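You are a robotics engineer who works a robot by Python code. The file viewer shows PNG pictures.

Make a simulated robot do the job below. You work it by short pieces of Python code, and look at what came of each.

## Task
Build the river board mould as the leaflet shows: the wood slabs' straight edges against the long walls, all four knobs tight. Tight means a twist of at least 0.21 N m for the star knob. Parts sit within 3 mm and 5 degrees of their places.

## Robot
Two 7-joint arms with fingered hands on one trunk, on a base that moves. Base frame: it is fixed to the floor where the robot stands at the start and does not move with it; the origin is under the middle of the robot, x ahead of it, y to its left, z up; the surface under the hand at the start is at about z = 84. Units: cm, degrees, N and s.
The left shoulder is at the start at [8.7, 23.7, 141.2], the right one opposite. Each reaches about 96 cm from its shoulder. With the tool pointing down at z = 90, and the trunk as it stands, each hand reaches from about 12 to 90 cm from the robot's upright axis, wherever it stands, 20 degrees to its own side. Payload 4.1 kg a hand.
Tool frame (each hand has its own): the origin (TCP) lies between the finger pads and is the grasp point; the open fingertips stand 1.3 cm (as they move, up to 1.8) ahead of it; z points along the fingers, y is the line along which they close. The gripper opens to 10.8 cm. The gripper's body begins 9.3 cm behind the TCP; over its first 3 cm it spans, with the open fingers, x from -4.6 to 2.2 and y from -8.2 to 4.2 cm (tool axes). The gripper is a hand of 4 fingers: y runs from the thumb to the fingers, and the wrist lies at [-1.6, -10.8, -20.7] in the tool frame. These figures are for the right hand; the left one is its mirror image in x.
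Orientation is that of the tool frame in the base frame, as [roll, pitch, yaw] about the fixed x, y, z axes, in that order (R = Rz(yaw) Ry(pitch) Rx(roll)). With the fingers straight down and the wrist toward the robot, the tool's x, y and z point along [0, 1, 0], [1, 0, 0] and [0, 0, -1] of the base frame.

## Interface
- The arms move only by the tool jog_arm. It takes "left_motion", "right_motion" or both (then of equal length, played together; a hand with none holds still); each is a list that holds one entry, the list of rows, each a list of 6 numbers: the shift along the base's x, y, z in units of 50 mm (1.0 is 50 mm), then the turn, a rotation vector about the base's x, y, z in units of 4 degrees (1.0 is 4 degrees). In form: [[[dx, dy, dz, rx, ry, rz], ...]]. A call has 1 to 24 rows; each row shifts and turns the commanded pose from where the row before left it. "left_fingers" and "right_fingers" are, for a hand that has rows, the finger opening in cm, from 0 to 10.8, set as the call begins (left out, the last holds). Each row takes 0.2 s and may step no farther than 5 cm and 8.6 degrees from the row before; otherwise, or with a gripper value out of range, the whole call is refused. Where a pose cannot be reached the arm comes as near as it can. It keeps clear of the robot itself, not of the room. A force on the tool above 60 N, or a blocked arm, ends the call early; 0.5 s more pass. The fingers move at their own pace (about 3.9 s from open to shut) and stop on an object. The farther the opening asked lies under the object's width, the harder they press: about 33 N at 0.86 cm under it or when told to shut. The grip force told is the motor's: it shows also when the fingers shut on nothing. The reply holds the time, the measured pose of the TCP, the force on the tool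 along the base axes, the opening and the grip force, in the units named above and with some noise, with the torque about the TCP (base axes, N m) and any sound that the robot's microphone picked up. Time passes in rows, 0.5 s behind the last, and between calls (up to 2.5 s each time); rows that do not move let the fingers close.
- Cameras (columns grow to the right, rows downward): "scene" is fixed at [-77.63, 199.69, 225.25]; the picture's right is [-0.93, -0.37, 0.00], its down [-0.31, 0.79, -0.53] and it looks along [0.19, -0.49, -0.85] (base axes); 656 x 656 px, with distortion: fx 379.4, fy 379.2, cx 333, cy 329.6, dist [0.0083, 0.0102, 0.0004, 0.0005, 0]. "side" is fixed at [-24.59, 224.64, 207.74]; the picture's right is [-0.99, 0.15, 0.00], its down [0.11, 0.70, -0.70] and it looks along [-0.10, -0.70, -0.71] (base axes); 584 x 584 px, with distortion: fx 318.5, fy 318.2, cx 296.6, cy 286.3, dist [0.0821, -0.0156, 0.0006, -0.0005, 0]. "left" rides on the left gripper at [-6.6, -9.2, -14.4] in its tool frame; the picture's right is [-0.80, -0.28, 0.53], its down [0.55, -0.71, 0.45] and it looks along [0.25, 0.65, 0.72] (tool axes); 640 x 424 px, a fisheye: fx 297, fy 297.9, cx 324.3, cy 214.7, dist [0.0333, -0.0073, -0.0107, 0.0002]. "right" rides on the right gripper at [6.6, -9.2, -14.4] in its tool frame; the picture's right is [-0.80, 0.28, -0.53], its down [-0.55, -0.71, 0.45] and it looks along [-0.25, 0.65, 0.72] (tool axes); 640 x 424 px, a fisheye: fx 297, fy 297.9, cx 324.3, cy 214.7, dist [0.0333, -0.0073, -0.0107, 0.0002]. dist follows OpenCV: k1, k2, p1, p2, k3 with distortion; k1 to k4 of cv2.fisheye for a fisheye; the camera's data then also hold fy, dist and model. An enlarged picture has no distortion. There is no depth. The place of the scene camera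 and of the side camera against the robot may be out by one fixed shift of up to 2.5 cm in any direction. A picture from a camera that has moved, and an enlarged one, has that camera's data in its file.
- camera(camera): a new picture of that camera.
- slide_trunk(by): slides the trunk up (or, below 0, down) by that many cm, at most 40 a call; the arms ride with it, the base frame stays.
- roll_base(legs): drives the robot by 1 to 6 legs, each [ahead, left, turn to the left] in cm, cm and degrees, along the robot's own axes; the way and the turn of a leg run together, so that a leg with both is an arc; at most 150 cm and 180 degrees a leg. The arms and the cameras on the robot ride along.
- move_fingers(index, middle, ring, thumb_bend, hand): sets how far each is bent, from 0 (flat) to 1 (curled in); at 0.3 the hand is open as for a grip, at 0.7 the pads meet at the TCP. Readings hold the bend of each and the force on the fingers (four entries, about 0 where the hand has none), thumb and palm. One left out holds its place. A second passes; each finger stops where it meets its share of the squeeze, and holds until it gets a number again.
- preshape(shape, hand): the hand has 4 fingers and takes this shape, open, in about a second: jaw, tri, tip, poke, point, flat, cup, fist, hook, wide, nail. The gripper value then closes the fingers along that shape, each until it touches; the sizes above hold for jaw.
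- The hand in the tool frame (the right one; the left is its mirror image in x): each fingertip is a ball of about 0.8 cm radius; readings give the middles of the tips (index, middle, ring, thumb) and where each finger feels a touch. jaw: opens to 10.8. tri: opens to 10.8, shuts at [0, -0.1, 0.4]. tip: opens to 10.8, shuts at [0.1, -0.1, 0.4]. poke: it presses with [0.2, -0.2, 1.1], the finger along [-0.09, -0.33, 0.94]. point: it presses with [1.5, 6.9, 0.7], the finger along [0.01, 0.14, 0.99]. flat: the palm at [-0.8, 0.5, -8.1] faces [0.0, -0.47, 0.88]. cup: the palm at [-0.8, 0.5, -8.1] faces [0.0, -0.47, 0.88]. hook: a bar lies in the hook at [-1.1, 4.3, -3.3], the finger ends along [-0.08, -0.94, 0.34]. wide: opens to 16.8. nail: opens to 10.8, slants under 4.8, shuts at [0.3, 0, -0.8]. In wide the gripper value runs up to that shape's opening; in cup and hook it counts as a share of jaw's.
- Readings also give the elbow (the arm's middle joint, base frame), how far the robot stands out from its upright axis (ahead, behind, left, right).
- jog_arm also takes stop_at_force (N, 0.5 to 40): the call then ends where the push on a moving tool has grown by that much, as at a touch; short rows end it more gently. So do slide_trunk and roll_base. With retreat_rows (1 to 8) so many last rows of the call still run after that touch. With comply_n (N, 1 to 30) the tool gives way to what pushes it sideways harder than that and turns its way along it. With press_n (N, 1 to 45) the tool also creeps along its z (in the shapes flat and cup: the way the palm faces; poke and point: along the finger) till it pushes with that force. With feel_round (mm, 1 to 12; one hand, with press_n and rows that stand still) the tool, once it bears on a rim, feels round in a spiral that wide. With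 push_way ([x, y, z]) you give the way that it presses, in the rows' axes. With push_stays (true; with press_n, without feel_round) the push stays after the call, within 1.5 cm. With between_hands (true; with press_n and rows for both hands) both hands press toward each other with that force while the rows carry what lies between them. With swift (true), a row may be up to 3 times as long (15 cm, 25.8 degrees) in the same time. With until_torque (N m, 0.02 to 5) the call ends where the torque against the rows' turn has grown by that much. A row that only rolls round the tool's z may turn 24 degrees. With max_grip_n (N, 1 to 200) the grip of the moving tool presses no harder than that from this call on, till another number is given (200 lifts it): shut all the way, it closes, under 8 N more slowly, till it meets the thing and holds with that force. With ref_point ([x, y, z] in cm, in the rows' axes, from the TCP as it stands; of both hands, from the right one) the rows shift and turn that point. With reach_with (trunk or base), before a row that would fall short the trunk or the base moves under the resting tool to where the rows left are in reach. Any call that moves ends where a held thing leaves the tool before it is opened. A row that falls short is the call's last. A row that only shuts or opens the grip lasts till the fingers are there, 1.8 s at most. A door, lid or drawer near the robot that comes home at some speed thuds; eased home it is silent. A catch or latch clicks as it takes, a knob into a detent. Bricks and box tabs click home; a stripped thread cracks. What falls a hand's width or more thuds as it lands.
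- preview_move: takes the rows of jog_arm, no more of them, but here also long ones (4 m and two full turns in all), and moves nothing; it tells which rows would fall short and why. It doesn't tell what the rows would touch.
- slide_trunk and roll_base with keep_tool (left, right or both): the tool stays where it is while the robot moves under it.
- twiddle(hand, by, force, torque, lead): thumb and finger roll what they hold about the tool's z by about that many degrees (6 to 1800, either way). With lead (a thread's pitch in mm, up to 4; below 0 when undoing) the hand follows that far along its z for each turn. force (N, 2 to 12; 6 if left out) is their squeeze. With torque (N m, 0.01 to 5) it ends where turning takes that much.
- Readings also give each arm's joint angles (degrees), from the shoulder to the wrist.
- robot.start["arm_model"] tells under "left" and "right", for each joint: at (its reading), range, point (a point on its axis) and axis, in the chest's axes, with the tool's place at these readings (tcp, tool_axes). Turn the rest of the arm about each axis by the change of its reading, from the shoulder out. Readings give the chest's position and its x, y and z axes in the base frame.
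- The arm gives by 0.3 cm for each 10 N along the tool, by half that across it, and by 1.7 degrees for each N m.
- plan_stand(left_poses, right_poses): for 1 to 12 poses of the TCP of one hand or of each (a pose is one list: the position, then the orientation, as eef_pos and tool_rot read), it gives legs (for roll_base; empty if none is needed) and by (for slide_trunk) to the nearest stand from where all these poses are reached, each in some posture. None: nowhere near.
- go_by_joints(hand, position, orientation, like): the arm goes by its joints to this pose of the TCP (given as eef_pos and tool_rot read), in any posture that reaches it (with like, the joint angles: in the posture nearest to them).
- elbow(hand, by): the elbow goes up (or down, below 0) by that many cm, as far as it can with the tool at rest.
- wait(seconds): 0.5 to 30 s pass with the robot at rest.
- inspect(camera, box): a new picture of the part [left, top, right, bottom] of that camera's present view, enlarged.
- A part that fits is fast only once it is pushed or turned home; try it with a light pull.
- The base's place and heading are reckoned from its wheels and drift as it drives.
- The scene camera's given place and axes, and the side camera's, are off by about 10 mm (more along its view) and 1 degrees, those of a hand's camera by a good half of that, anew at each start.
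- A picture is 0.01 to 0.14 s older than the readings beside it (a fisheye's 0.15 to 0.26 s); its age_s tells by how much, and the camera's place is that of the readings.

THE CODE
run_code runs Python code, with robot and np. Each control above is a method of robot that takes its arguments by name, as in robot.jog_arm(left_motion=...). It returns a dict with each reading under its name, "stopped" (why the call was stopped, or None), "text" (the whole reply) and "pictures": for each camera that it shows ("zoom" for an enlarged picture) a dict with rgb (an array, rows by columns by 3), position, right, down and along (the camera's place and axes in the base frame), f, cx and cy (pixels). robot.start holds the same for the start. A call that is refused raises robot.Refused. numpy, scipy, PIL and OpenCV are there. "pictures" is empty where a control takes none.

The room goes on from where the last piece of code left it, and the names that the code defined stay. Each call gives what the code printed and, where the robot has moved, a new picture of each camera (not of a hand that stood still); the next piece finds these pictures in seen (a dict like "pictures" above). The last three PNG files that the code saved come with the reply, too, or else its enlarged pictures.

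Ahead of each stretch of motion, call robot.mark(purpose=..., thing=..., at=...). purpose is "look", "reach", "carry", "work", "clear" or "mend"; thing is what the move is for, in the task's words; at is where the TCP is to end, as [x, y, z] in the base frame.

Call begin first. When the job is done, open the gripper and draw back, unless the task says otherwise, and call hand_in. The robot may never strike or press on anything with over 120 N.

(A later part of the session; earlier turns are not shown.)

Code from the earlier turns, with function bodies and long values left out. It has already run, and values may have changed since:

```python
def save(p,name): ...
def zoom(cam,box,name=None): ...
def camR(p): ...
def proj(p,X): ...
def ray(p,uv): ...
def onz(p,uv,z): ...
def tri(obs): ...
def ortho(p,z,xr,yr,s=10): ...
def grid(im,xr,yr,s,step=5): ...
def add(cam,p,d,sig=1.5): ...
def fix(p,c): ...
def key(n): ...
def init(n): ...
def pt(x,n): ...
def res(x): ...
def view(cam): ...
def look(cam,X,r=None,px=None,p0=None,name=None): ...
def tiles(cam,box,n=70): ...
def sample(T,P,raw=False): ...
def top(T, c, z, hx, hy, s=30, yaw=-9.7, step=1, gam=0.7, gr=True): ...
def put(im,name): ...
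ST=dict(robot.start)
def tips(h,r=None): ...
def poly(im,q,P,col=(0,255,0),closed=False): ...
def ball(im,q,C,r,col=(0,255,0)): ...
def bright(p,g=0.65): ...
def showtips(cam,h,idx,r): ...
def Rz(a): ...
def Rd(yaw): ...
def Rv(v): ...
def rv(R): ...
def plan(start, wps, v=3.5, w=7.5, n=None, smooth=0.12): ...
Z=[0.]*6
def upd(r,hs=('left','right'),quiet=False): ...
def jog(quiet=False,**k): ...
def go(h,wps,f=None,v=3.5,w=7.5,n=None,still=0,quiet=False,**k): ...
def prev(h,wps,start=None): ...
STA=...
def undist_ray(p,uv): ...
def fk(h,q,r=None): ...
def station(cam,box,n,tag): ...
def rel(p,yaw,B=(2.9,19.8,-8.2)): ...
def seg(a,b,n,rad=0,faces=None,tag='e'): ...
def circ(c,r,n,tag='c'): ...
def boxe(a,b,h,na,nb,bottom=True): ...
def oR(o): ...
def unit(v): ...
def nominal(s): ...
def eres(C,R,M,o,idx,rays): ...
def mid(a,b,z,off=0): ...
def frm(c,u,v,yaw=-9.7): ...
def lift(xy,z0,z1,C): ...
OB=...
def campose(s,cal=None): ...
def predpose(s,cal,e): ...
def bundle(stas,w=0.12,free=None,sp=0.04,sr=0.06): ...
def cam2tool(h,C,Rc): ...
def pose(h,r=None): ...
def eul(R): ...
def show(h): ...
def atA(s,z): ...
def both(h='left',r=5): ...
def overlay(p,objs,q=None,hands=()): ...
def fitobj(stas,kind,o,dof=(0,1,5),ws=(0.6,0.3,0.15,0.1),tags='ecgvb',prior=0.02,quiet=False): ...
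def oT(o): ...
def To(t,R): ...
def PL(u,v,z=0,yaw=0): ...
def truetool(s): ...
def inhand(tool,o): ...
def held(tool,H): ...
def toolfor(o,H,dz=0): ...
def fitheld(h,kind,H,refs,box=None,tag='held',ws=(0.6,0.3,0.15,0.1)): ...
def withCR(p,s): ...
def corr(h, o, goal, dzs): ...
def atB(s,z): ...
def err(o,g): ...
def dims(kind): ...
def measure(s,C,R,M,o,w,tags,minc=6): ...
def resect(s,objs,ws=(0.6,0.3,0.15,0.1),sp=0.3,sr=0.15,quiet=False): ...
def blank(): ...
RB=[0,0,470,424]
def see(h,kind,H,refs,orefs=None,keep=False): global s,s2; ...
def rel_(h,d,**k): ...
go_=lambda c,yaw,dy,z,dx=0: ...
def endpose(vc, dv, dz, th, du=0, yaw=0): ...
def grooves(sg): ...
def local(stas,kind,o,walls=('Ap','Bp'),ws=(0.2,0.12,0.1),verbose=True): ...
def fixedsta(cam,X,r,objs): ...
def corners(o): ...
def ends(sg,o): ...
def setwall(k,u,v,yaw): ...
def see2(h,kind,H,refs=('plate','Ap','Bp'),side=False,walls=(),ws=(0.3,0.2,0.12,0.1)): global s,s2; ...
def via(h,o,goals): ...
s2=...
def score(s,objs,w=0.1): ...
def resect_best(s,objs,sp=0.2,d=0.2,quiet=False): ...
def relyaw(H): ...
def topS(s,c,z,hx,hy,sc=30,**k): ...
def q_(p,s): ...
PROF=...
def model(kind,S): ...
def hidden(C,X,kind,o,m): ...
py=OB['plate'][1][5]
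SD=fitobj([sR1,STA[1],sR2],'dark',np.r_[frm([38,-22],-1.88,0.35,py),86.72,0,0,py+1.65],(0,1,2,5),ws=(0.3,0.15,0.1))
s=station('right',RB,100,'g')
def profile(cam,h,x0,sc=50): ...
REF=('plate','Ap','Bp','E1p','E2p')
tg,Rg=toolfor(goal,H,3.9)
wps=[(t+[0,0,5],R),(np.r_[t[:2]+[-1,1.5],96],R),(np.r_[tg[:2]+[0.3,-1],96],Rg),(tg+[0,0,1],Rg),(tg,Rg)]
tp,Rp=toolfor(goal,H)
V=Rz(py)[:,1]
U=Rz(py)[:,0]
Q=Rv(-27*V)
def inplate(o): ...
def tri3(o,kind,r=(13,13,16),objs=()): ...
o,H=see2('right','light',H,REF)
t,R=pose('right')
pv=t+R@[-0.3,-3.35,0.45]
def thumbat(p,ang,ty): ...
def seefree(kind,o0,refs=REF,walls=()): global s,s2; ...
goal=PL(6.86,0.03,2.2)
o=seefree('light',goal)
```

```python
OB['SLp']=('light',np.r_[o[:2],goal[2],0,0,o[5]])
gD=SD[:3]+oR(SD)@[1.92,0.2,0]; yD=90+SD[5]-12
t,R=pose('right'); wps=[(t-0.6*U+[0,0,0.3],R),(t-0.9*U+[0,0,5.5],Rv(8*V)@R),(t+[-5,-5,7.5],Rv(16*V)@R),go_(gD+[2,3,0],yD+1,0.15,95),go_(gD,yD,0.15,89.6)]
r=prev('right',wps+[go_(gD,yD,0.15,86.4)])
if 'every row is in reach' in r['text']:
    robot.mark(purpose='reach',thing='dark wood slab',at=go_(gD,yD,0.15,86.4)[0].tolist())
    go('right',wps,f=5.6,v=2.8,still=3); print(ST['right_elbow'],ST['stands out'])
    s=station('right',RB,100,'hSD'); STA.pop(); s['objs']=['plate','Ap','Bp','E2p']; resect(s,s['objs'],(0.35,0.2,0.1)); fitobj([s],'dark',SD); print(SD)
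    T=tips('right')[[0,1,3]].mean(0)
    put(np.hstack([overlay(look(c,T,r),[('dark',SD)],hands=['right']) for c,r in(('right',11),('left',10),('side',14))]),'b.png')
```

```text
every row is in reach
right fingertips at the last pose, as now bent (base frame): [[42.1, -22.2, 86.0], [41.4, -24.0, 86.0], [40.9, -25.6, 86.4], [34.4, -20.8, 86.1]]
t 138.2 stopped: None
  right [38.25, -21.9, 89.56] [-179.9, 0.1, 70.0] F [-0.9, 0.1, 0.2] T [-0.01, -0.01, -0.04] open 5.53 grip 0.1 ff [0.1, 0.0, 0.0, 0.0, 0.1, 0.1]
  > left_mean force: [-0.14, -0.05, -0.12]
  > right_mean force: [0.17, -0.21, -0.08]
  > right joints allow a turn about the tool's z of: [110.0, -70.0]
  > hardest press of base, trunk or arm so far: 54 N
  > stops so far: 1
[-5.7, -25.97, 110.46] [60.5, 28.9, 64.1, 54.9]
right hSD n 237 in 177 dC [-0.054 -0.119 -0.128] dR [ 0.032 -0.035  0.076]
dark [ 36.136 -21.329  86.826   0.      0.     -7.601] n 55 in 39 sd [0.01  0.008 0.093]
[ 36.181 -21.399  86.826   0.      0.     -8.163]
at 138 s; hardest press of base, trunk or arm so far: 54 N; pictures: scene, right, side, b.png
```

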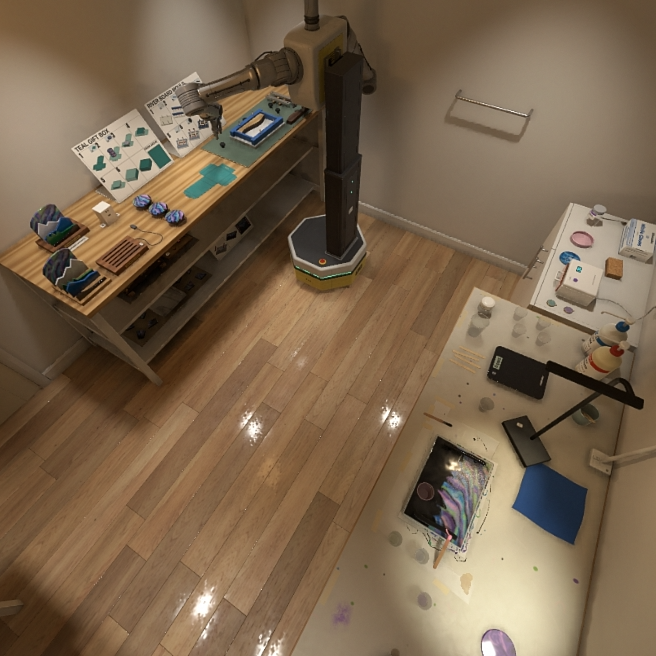

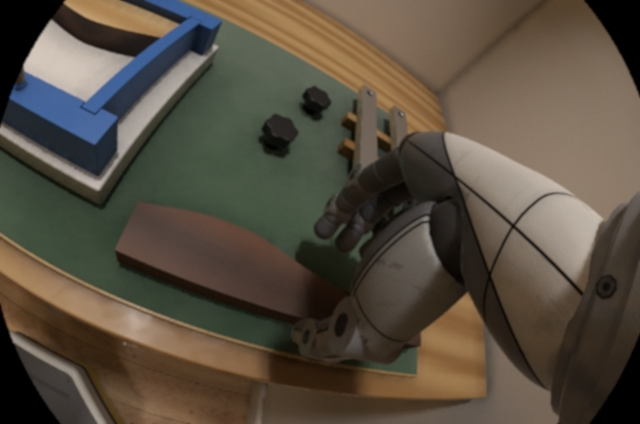

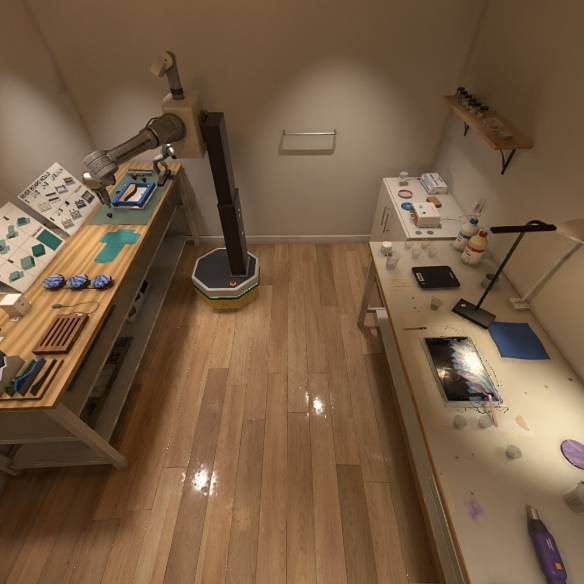

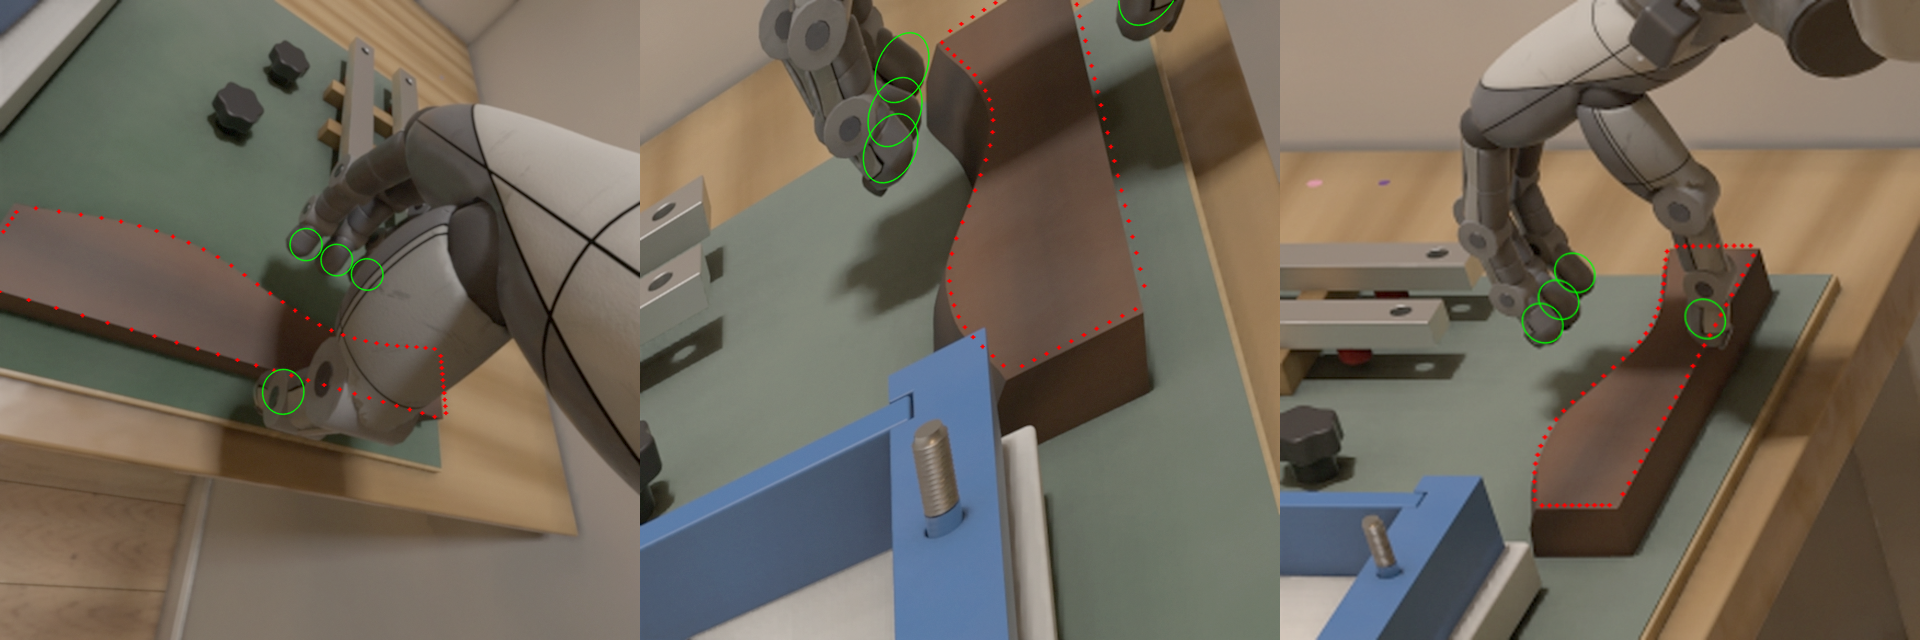

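```python
go('right',[go_(gD,yD,0.15,88,0.1),go_(gD,yD,0.15,86.3,0.1)],v=0.8,stop_at_force=3); show('right')
jog(right=[Z]*5,right_fingers=2.4,max_grip_n=18); show('right'); print(ST['right_fingertips'],ST['stands out'])
s=station('right',RB,100,'g'); STA.pop(); s['CR']=campose(s); o=fitobj([s],'dark',SD,(0,1,5)); o=fitobj([s],'dark',o,range(6),ws=(0.2,0.1)); H=inhand(truetool(s),o); print(H[0],eul(Rd(90)@H[1]))
p=look('right',pose('right')[0],12); put(np.hstack([overlay(p,[('dark',o)]),overlay(look('side',pose('right')[0],9),[('dark',o)])]),'b.png')
```

```text
t 140.3 stopped: None
  right [38.12, -21.24, 86.35] [179.9, -0.2, 69.5] F [-0.3, -0.5, -0.4] T [-0.01, -0.02, -0.04] open 5.53 grip 0.1 ff [0.0, 0.0, 0.0, 0.0, 0.0, 0.0]
  > right joints allow a turn about the tool's z of: [120.0, -70.0]
  > hardest press of base, trunk or arm so far: 54 N
  > stops so far: 1
right pose [ 38.3   -21.317  86.287] [179.887  -0.273  69.756]
t 142.4 stopped: None
  right [38.13, -21.24, 86.38] [179.8, -0.2, 69.6] F [0.0, 0.1, 0.4] T [-0.04, -0.06, 0.0] open 3.51 grip 18.0 ff [9.6, 4.7, 1.7, 0.0, 16.0, 0.1]
  > left_mean force: [0.01, -0.07, -0.08]
  > right_mean force: [0.15, -0.29, 0.19]
  > right_touch: [[0.84, 2.02, 0.48], [-0.88, 2.0, 0.51], [-2.7, 1.96, 0.36], [-0.06, -2.09, 0.33]]
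  > right joints allow a turn about the tool's z of: [120.0, -70.0]
  > hardest press of base, trunk or arm so far: 54 N
  > stops so far: 1
right pose [ 38.312 -21.31   86.32 ] [179.756  -0.259  69.772]
[[0.81, 2.5, 0.38], [-0.93, 2.49, 0.38], [-2.79, 2.39, 0.05], [-0.24, -2.68, 0.24]] [60.5, 28.9, 64.1, 53.1]
dark [ 35.884 -21.002  86.826   0.      0.     -9.03 ] n 42 in 36 sd [0.006 0.007 0.046]
dark [ 35.946 -21.091  86.933   1.099   2.836  -8.529] n 68 in 56 sd [0.013 0.017 0.028 0.184 0.202 0.085]
[-0.61  -2.293 -0.626] [ 0.894  3.128 11.689]
at 142 s; hardest press of base, trunk or arm so far: 54 N; pictures: scene, right, side, b.png
```

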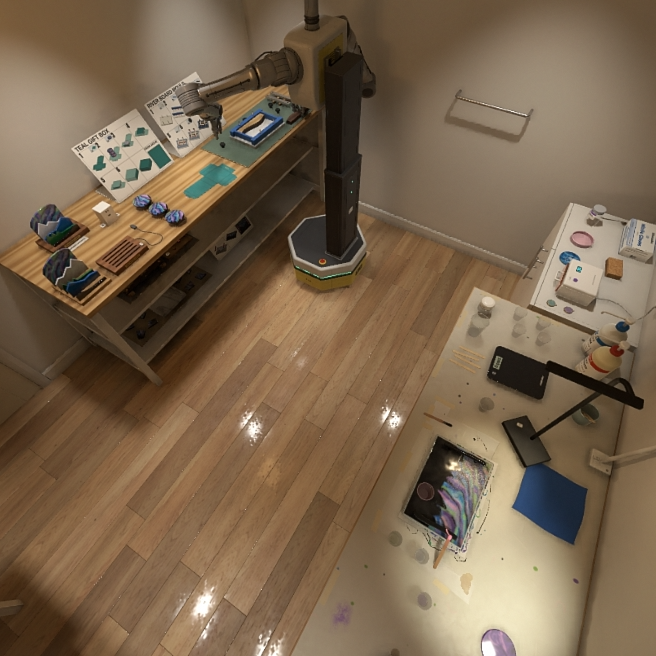

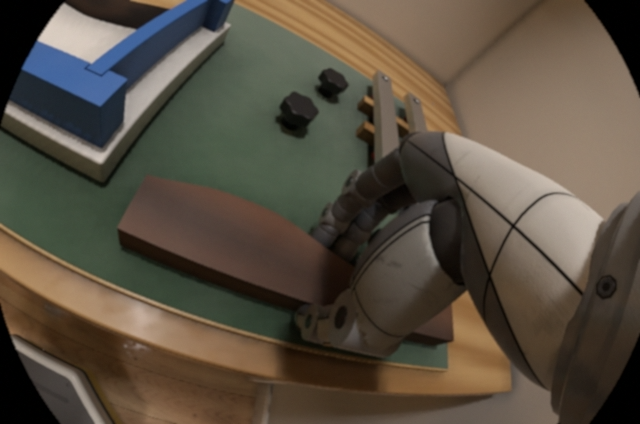

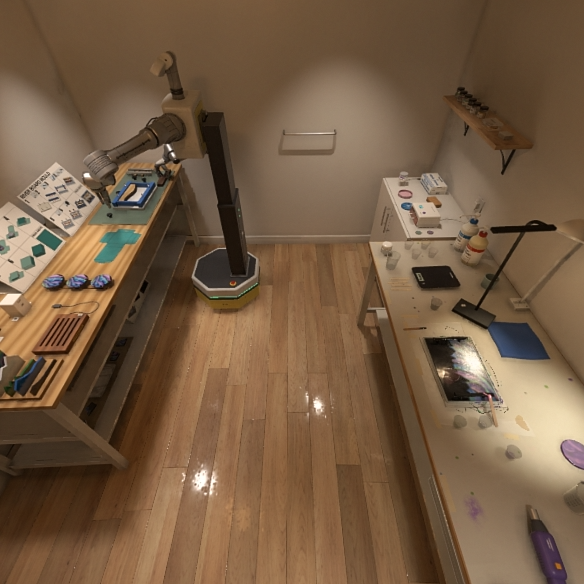

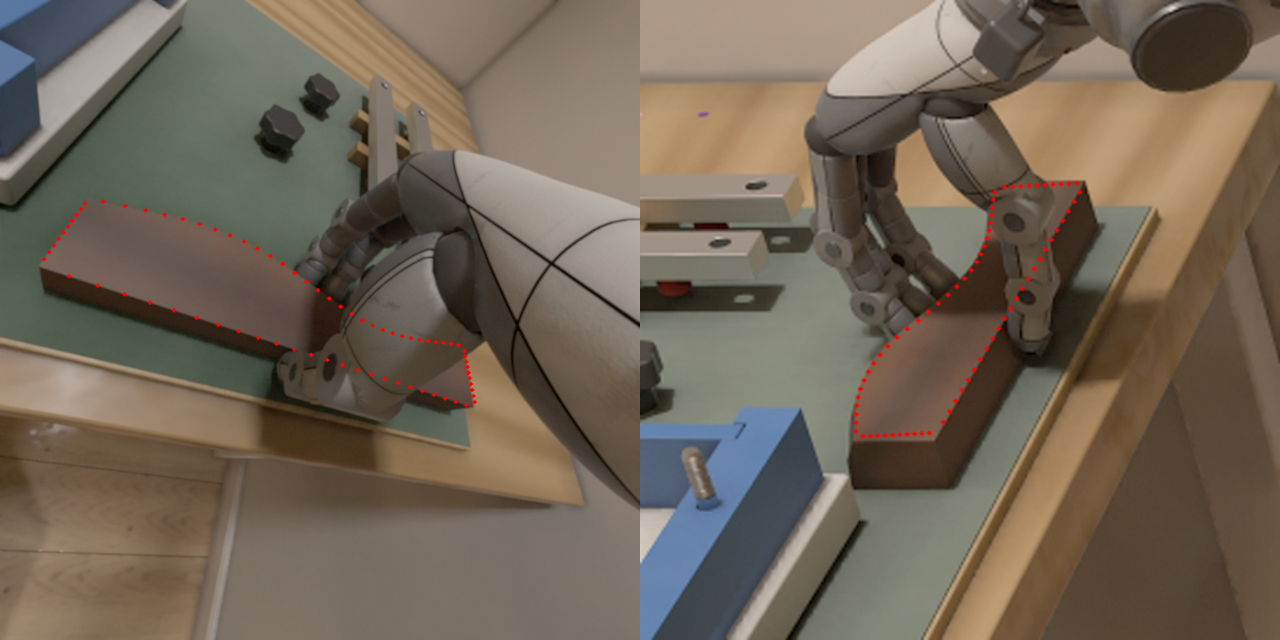

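```python
o=fitobj([s],'dark',np.r_[o[:2],86.76,0,0,o[5]],(0,1,2,5),ws=(0.3,0.15,0.1)); H=inhand(truetool(s),o)
def darkpose(u,dz,th):
    p=PL(u,0.03,dz); R=Rz(p[5])@Rv([0,-th,0]); return To(p[:3]-R@[0,0,-2.2],R)
goal=darkpose(-3.6,0,5); t,R=pose('right'); tg,Rg=toolfor(goal,H,4.2)
wps=[(t+[0,-0.3,5],R),(np.r_[t[:2]+[0.5,1],96],R),(np.r_[tg[:2]+[-0.5,-1],96],Rg),(tg+[0,0,1],Rg),(tg,Rg)]
r=prev('right',wps+[toolfor(goal,H)])
if 'every row is in reach' in r['text']:
    robot.mark(purpose='carry',thing='dark wood slab',at=toolfor(goal,H)[0].tolist())
    go('right',wps,v=2.8,still=4); print(ST['right_elbow'],ST['stands out'])
    o,H=see2('right','dark',H,REF,ws=(0.35,0.3,0.2,0.12,0.1)); print(H[0]); tri3(o,'dark',objs=['E1p','E2p'])
```

```text
dark [ 36.057 -20.994  86.678   0.      0.     -8.973] n 64 in 56 sd [0.005 0.006 0.009 0.033]
every row is in reach
right fingertips at the last pose, as now bent (base frame): [[54.5, 5.7, 88.6], [53.9, 4.1, 88.5], [53.2, 2.5, 88.9], [49.3, 6.6, 88.2]]
t 147.1 stopped: None
  right [51.75, 5.95, 92.93] [175.0, -1.1, 69.1] F [-0.3, -1.1, -2.1] T [-0.01, -0.02, 0.04] open 3.48 grip 17.7 ff [9.4, 4.3, 1.5, 0.1, 15.4, 0.1]
  > left_mean force: [-0.02, -0.08, 0.09]
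  > right_mean force: [0.13, -0.15, -1.24]
  > right_touch: [[0.87, 1.99, 0.5], [-0.97, 2.04, 0.58], [-2.65, 1.91, 0.34], [-0.14, -2.04, 0.22]]
  > right joints allow a turn about the tool's z of: [40.0, -340.0]
  > hardest press of base, trunk or arm so far: 54 N
  > stops so far: 1
[13.76, -11.49, 103.27] [60.5, 28.9, 64.3, 36.5]
local [-0.212 -0.097  4.284 -0.293  1.407 -0.33 ] sd [0.007 0.011 0.014 0.048 0.219 0.045] n [(61, 58), (94, 75)]
[-0.47  -2.191 -0.381]
at 147 s; hardest press of base, trunk or arm so far: 54 N; pictures: scene, right, side, b.png
```

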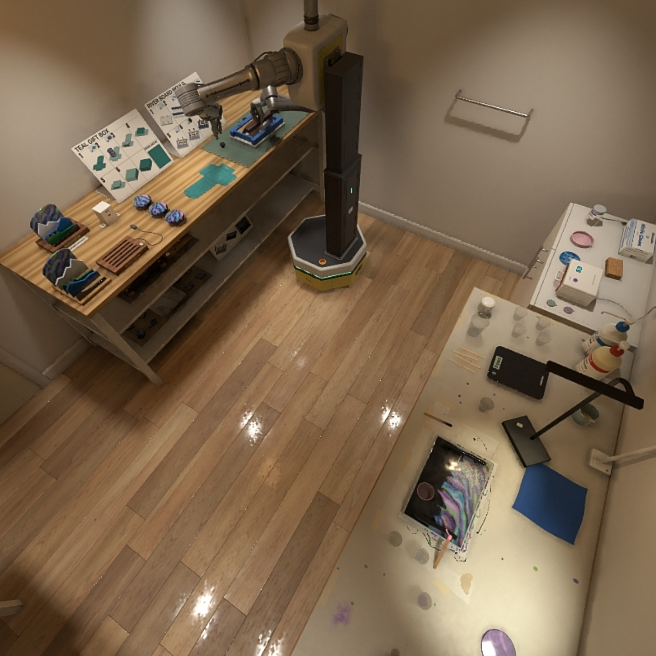

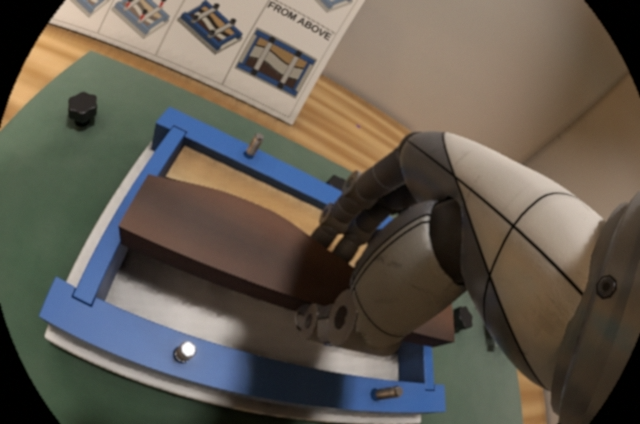

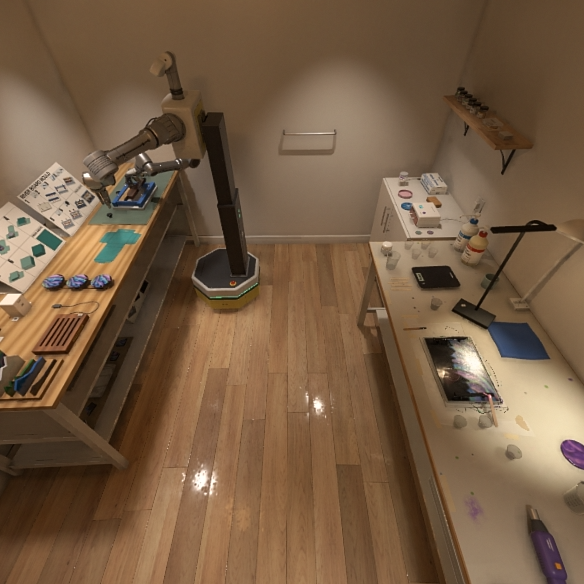

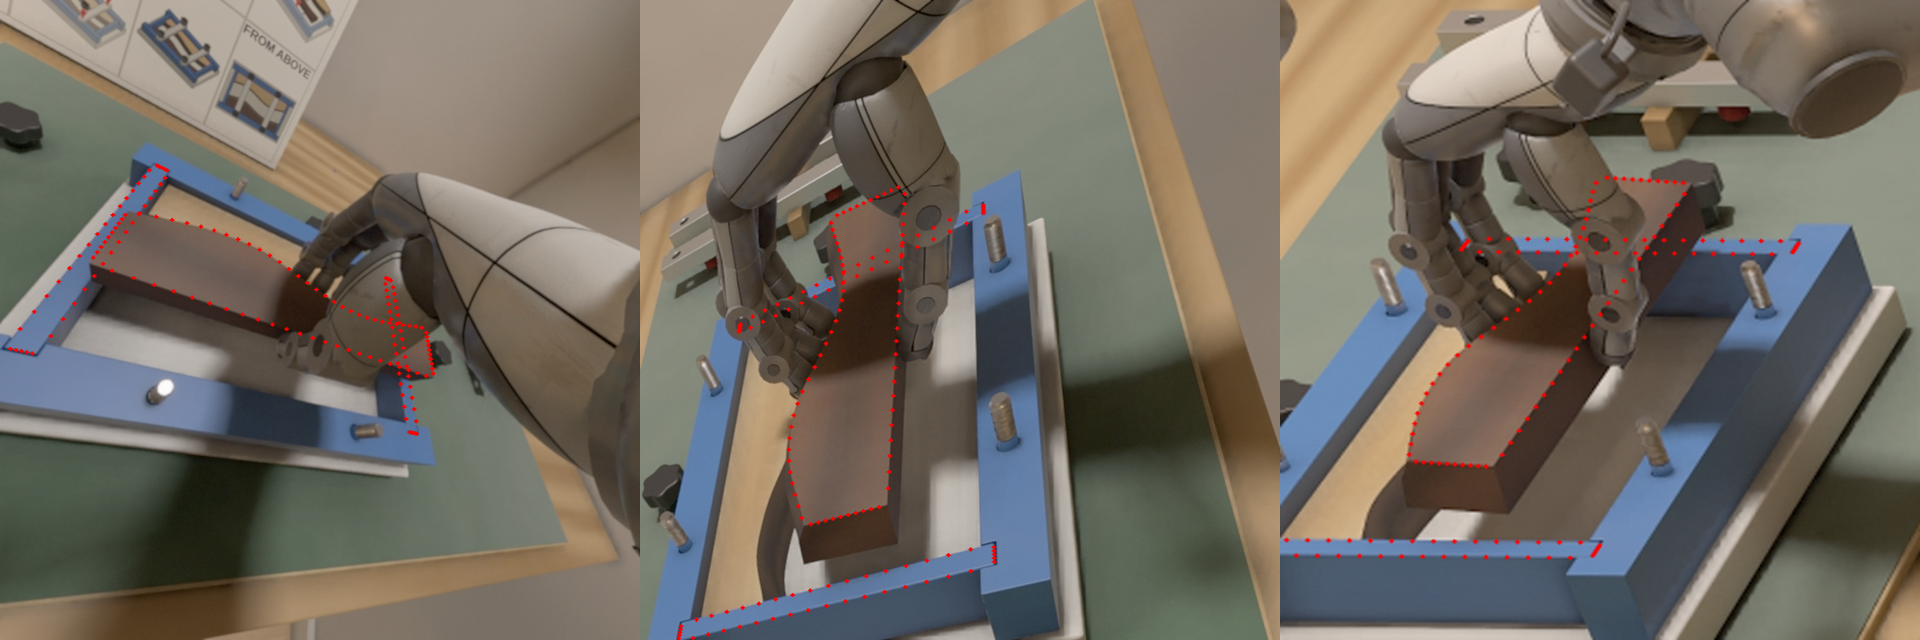

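```python
goal=darkpose(-3.62,0,4.5)
go('right',corr('right',o,goal,[3.7,-0.05]),v=0.33,w=0.8,stop_at_force=3.5,still=3)
o,H=see2('right','dark',H,REF); tri3(o,'dark',(11,9,10))
```

```text
t 150.8 stopped: stopped in row 16 (right hand): the force on the tool changed by as much as was asked; the commanded pose now lies on the row's line, as far along as the tool got
  right [52.29, 5.93, 88.89] [174.0, -1.3, 69.1] F [-0.6, 0.5, -0.6] T [-0.03, -0.05, -0.04] open 3.48 grip 17.9 ff [9.2, 6.1, 1.7, 0.0, 15.8, 0.1]
  > right_touch: [[0.83, 1.97, 0.54], [-1.04, 2.02, 0.43], [-2.69, 1.94, 0.32], [-0.07, -2.16, 0.3]]
  > right joints allow a turn about the tool's z of: [40.0, -110.0]
  > hardest press of base, trunk or arm so far: 54 N
  > stops so far: 1
  > stopped in row 16 (right hand): the force on the tool changed by as much as was asked; the commanded pose now lies on the row's line, as far along as the tool got
local [ 0.05  -0.098  0.312 -0.581  2.429 -0.392] sd [0.012 0.02  0.041 0.252 0.422 0.086] n [(47, 36), (56, 45)]
at 151 s; hardest press of base, trunk or arm so far: 54 N; pictures: scene, right, side, b.png
```

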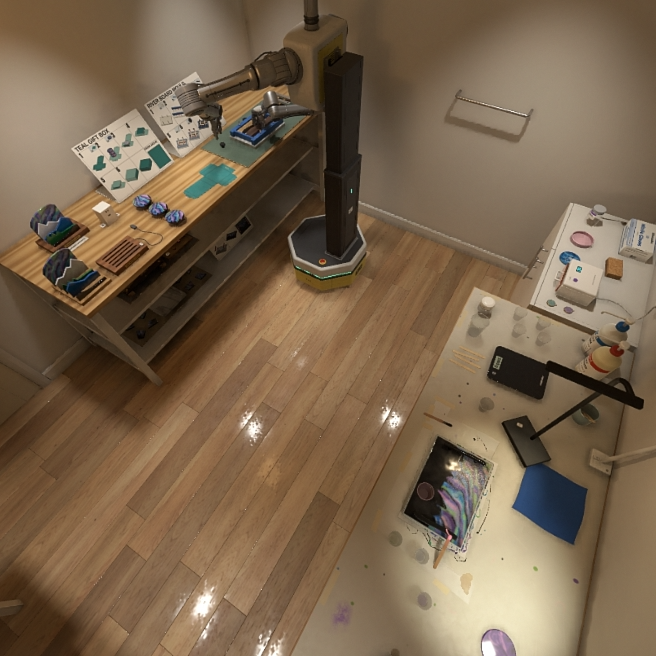

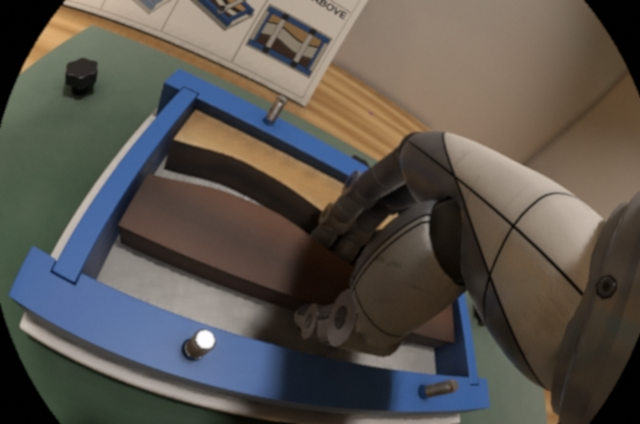

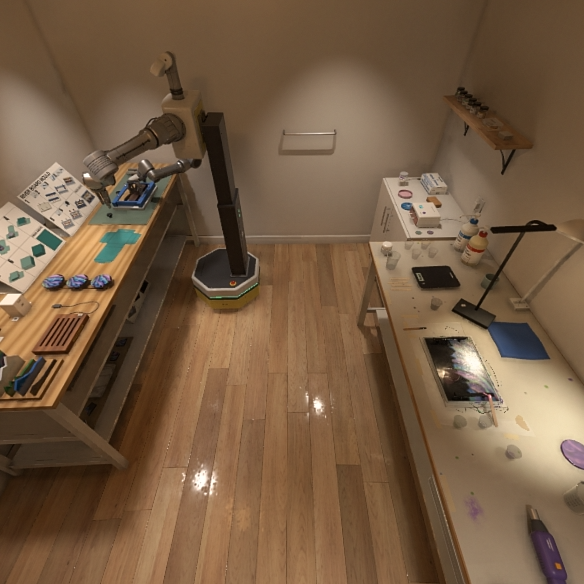

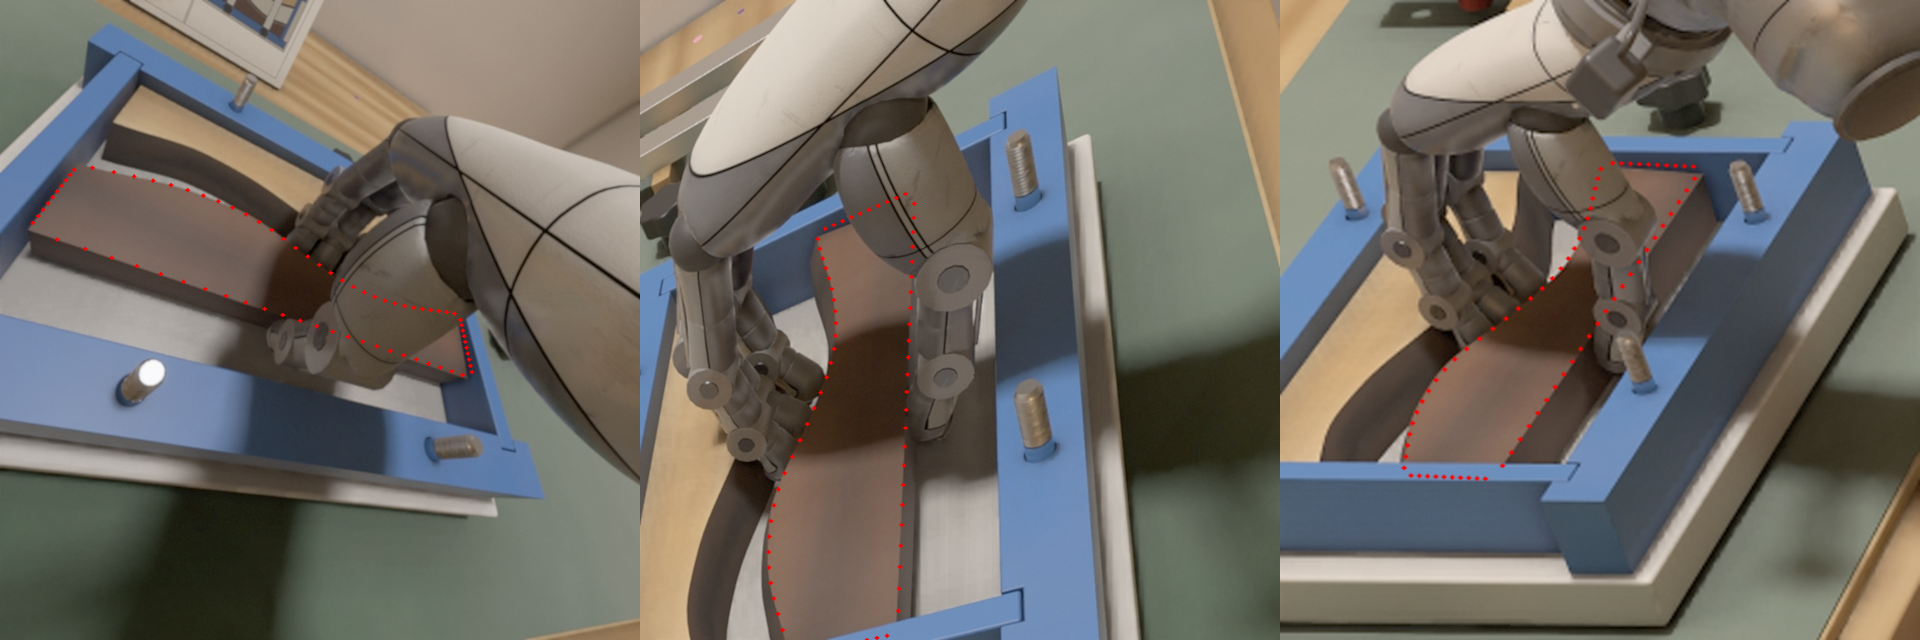

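```python
t,R=pose('right'); pv=t+R@[-1,4.2,0.3]; Q=Rv(-2.6*V)
go('right',[(pv+Q@(t-pv)-0.2*U+0.06*V+[0,0,0.02],Q@R)],v=0.15,w=0.8,stop_at_force=3)
jog(right=[Z,Z],right_fingers=4.4)
t,R=pose('right'); Rw=Rv(4*V)@Rd(90+py-12)
fp=lambda u,z:(PL(u,-0.3,z)[:3]-Rw@[-0.4,6.1,0.45],Rw)      # pose by the middle between index and middle fingertips
robot.mark(purpose='reach',thing='dark wood slab',at=fp(1.15,1.45)[0].tolist())
go('right',[(t+[0.1,0,3.7],R)],v=1.4,stop_at_force=5,quiet=True)
go('right',[(fp(1.15,4.8)[0]+2*U,Rv(-4*V)@Rw),fp(1.15,4.6)],f=10.8,n=11,still=3); print(ST['right_fingertips'],ST['right_elbow'])
goal=PL(-6.8,0.03,2.2); REF2=REF+('SLp',); o=seefree('dark',PL(-3.7,0,2.2),REF2,('SLp',)); print(inplate(OB['SLp'][1])); tri3(o,'dark',(11,10,11),['SLp'])
for T in tips('right'): print(inplate(np.r_[T,0,0,0])[:3])
```

```text
t 152.4 stopped: stopped in row 5 (right hand): the force on the tool changed by as much as was asked; the commanded pose now lies on the row's line, as far along as the tool got
  right [52.22, 6.12, 88.8] [172.2, -1.4, 69.1] F [0.3, -0.5, -0.4] T [-0.02, 0.02, -0.01] open 3.48 grip 18.0 ff [9.4, 4.6, 1.7, 0.1, 15.4, 0.0]
  > right_touch: [[0.9, 2.01, 0.49], [-1.01, 1.99, 0.51], [-2.73, 1.9, 0.3], [-0.07, -2.12, 0.26]]
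  > right joints allow a turn about the tool's z of: [40.0, -110.0]
  > hardest press of base, trunk or arm so far: 54 N
  > stops so far: 1
  > stopped in row 5 (right hand): the force on the tool changed by as much as was asked; the commanded pose now lies on the row's line, as far along as the tool got
t 153.8 stopped: None
  right [52.22, 6.09, 88.67] [171.8, -1.6, 69.2] F [-0.8, 0.0, -0.5] T [0.01, 0.0, 0.01] open 4.38 grip 0.1 ff [0.0, 0.1, 0.1, 0.0, 0.1, 0.1]
  > left_mean force: [-0.26, 0.05, 0.22]
  > right_mean force: [-0.15, -0.16, 0.64]
  > right joints allow a turn about the tool's z of: [40.0, -110.0]
  > hardest press of base, trunk or arm so far: 54 N
  > stops so far: 1
t 158.7 stopped: None
  right [49.0, 7.75, 92.09] [-176.0, 0.9, 68.0] F [-0.4, -0.4, 0.8] T [0.0, -0.01, -0.01] open 10.56 grip 0.0 ff [0.0, 0.0, 0.1, 0.0, 0.0, 0.0]
  > left_mean force: [-0.04, 0.02, 0.12]
  > right_mean force: [-0.12, -0.03, -0.23]
  > right joints allow a turn about the tool's z of: [40.0, -290.0]
  > hardest press of base, trunk or arm so far: 54 N
  > stops so far: 1
[[0.91, 6.17, 0.39], [-0.99, 6.13, 0.39], [-2.82, 6.23, -0.04], [-0.73, -6.11, 0.13]] [15.53, -11.97, 103.86]
dark [ 50.012   6.051  88.832   0.      0.    -10.24 ] n 118 in 100 sd [0.004 0.018 0.024]
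Traceback (most recent call last):
  File "code66", line 10, in <module>
    goal=PL(-6.8,0.03,2.2); REF2=REF+('SLp',); o=seefree('dark',PL(-3.7,0,2.2),REF2,('SLp',)); print(inplate(OB['SLp'][1])); tri3(o,'dark',(11,10,11),['SLp'])
                                                 ~~~~~~~^^^^^^^^^^^^^^^^^^^^^^^^^^^^^^^^^^^^^
  File "code61", line 13, in seefree
    o=fitobj([s,s2],kind,o0,ws=(0.8,0.5,0.3,0.15)); return local([s,s2],kind,o,walls,ws=(0.15,0.1))
                                                           ~~~~~^^^^^^^^^^^^^^^^^^^^^^^^^^^^^^^^^^^
  File "code44", line 10, in local
    ms+=[(i,k,Ms[OB[k][0]])+measure(s,*s['CR'],Ms[OB[k][0]],OB[k][1],ww,'egst' if k!='b1p' and k!='b2p' else 'e',8) for k in s['objs']]
              ~~^^^^^^^^^^
KeyError: 'light'
at 159 s; hardest press of base, trunk or arm so far: 54 N; pictures: scene, right, side, 2217_zoom.png, 2218_zoom.png, 2219_zoom.png
```

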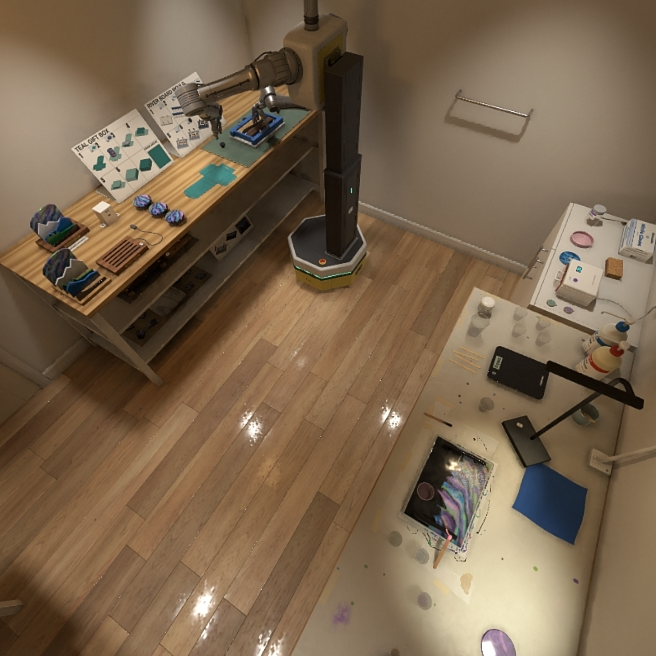

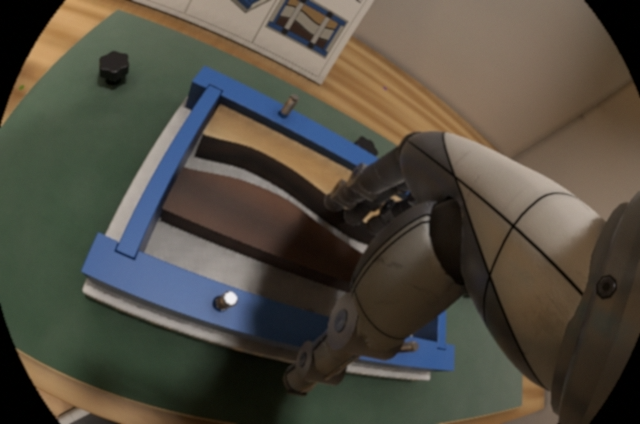

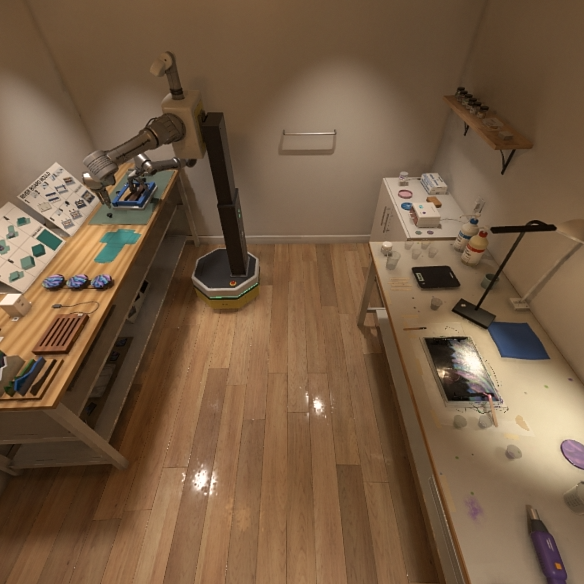

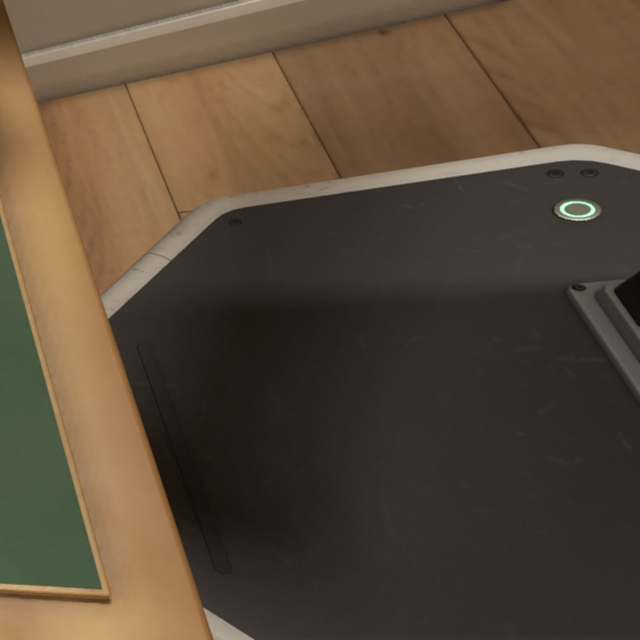

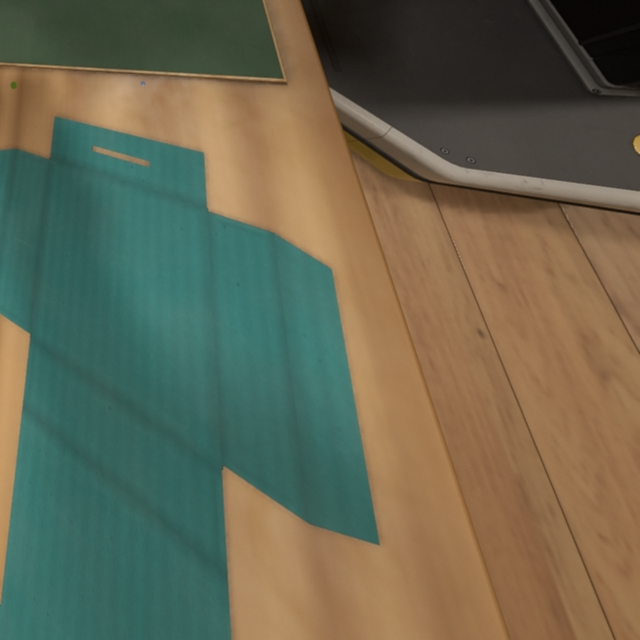

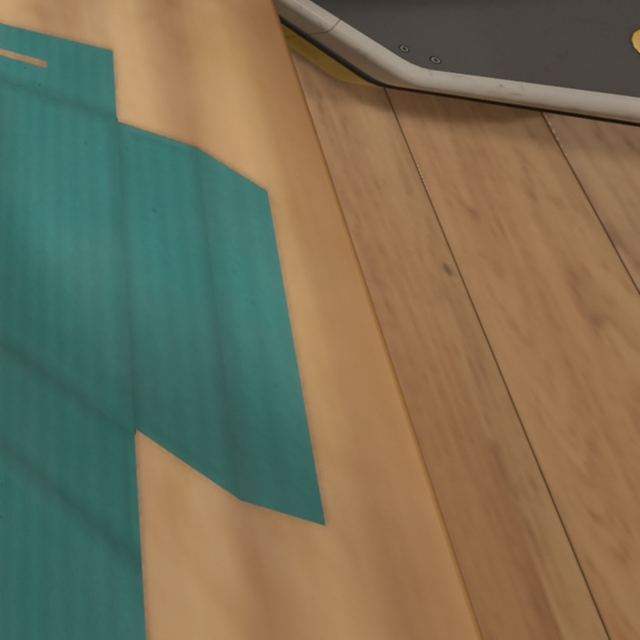

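```python
o=fitobj([s,s2],'dark',PL(-3.55,0,2.2),ws=(0.3,0.15,0.1)); print(inplate(o)); print(inplate(fitobj([s,s2],'light',OB['SLp'][1],ws=(0.3,0.15,0.1))))
for T in tips('right'):
    q=inplate(np.r_[T,0,0,0])[:3]; print(q,'river',inplate(o)[0]+PROF['dark'](q[1]),6.85-PROF['light'](q[1]+0.08))
tri3(o,'dark',(11,10,11),['SLp']); put(np.hstack([profile('left','right',1.6),profile('left','right',0)]),'a.png')
```

```text
dark [ 49.996   5.968  88.832   0.      0.    -10.235] n 110 in 105 sd [0.005 0.028 0.023]
[-3.535 -0.172  2.2    0.     0.    -0.317]
light [60.249  4.272 88.832  0.     0.    -9.823] n 88 in 73 sd [0.005 0.01  0.039]
[ 6.857 -0.077  2.2    0.     0.     0.096]
[1.357 1.006 4.624] river 0.24736006987126347 3.1934624128940197
[ 0.921 -0.843  4.657] river -0.2642604751031774 2.706431740461551
[ 0.666 -2.653  5.108] river -0.639348843725827 2.3221445315215714
[-10.943   1.98    5.766] river 0.5496140305334309 3.449784193085917
at 159 s; hardest press of base, trunk or arm so far: 54 N; pictures: b.png, a.png
```

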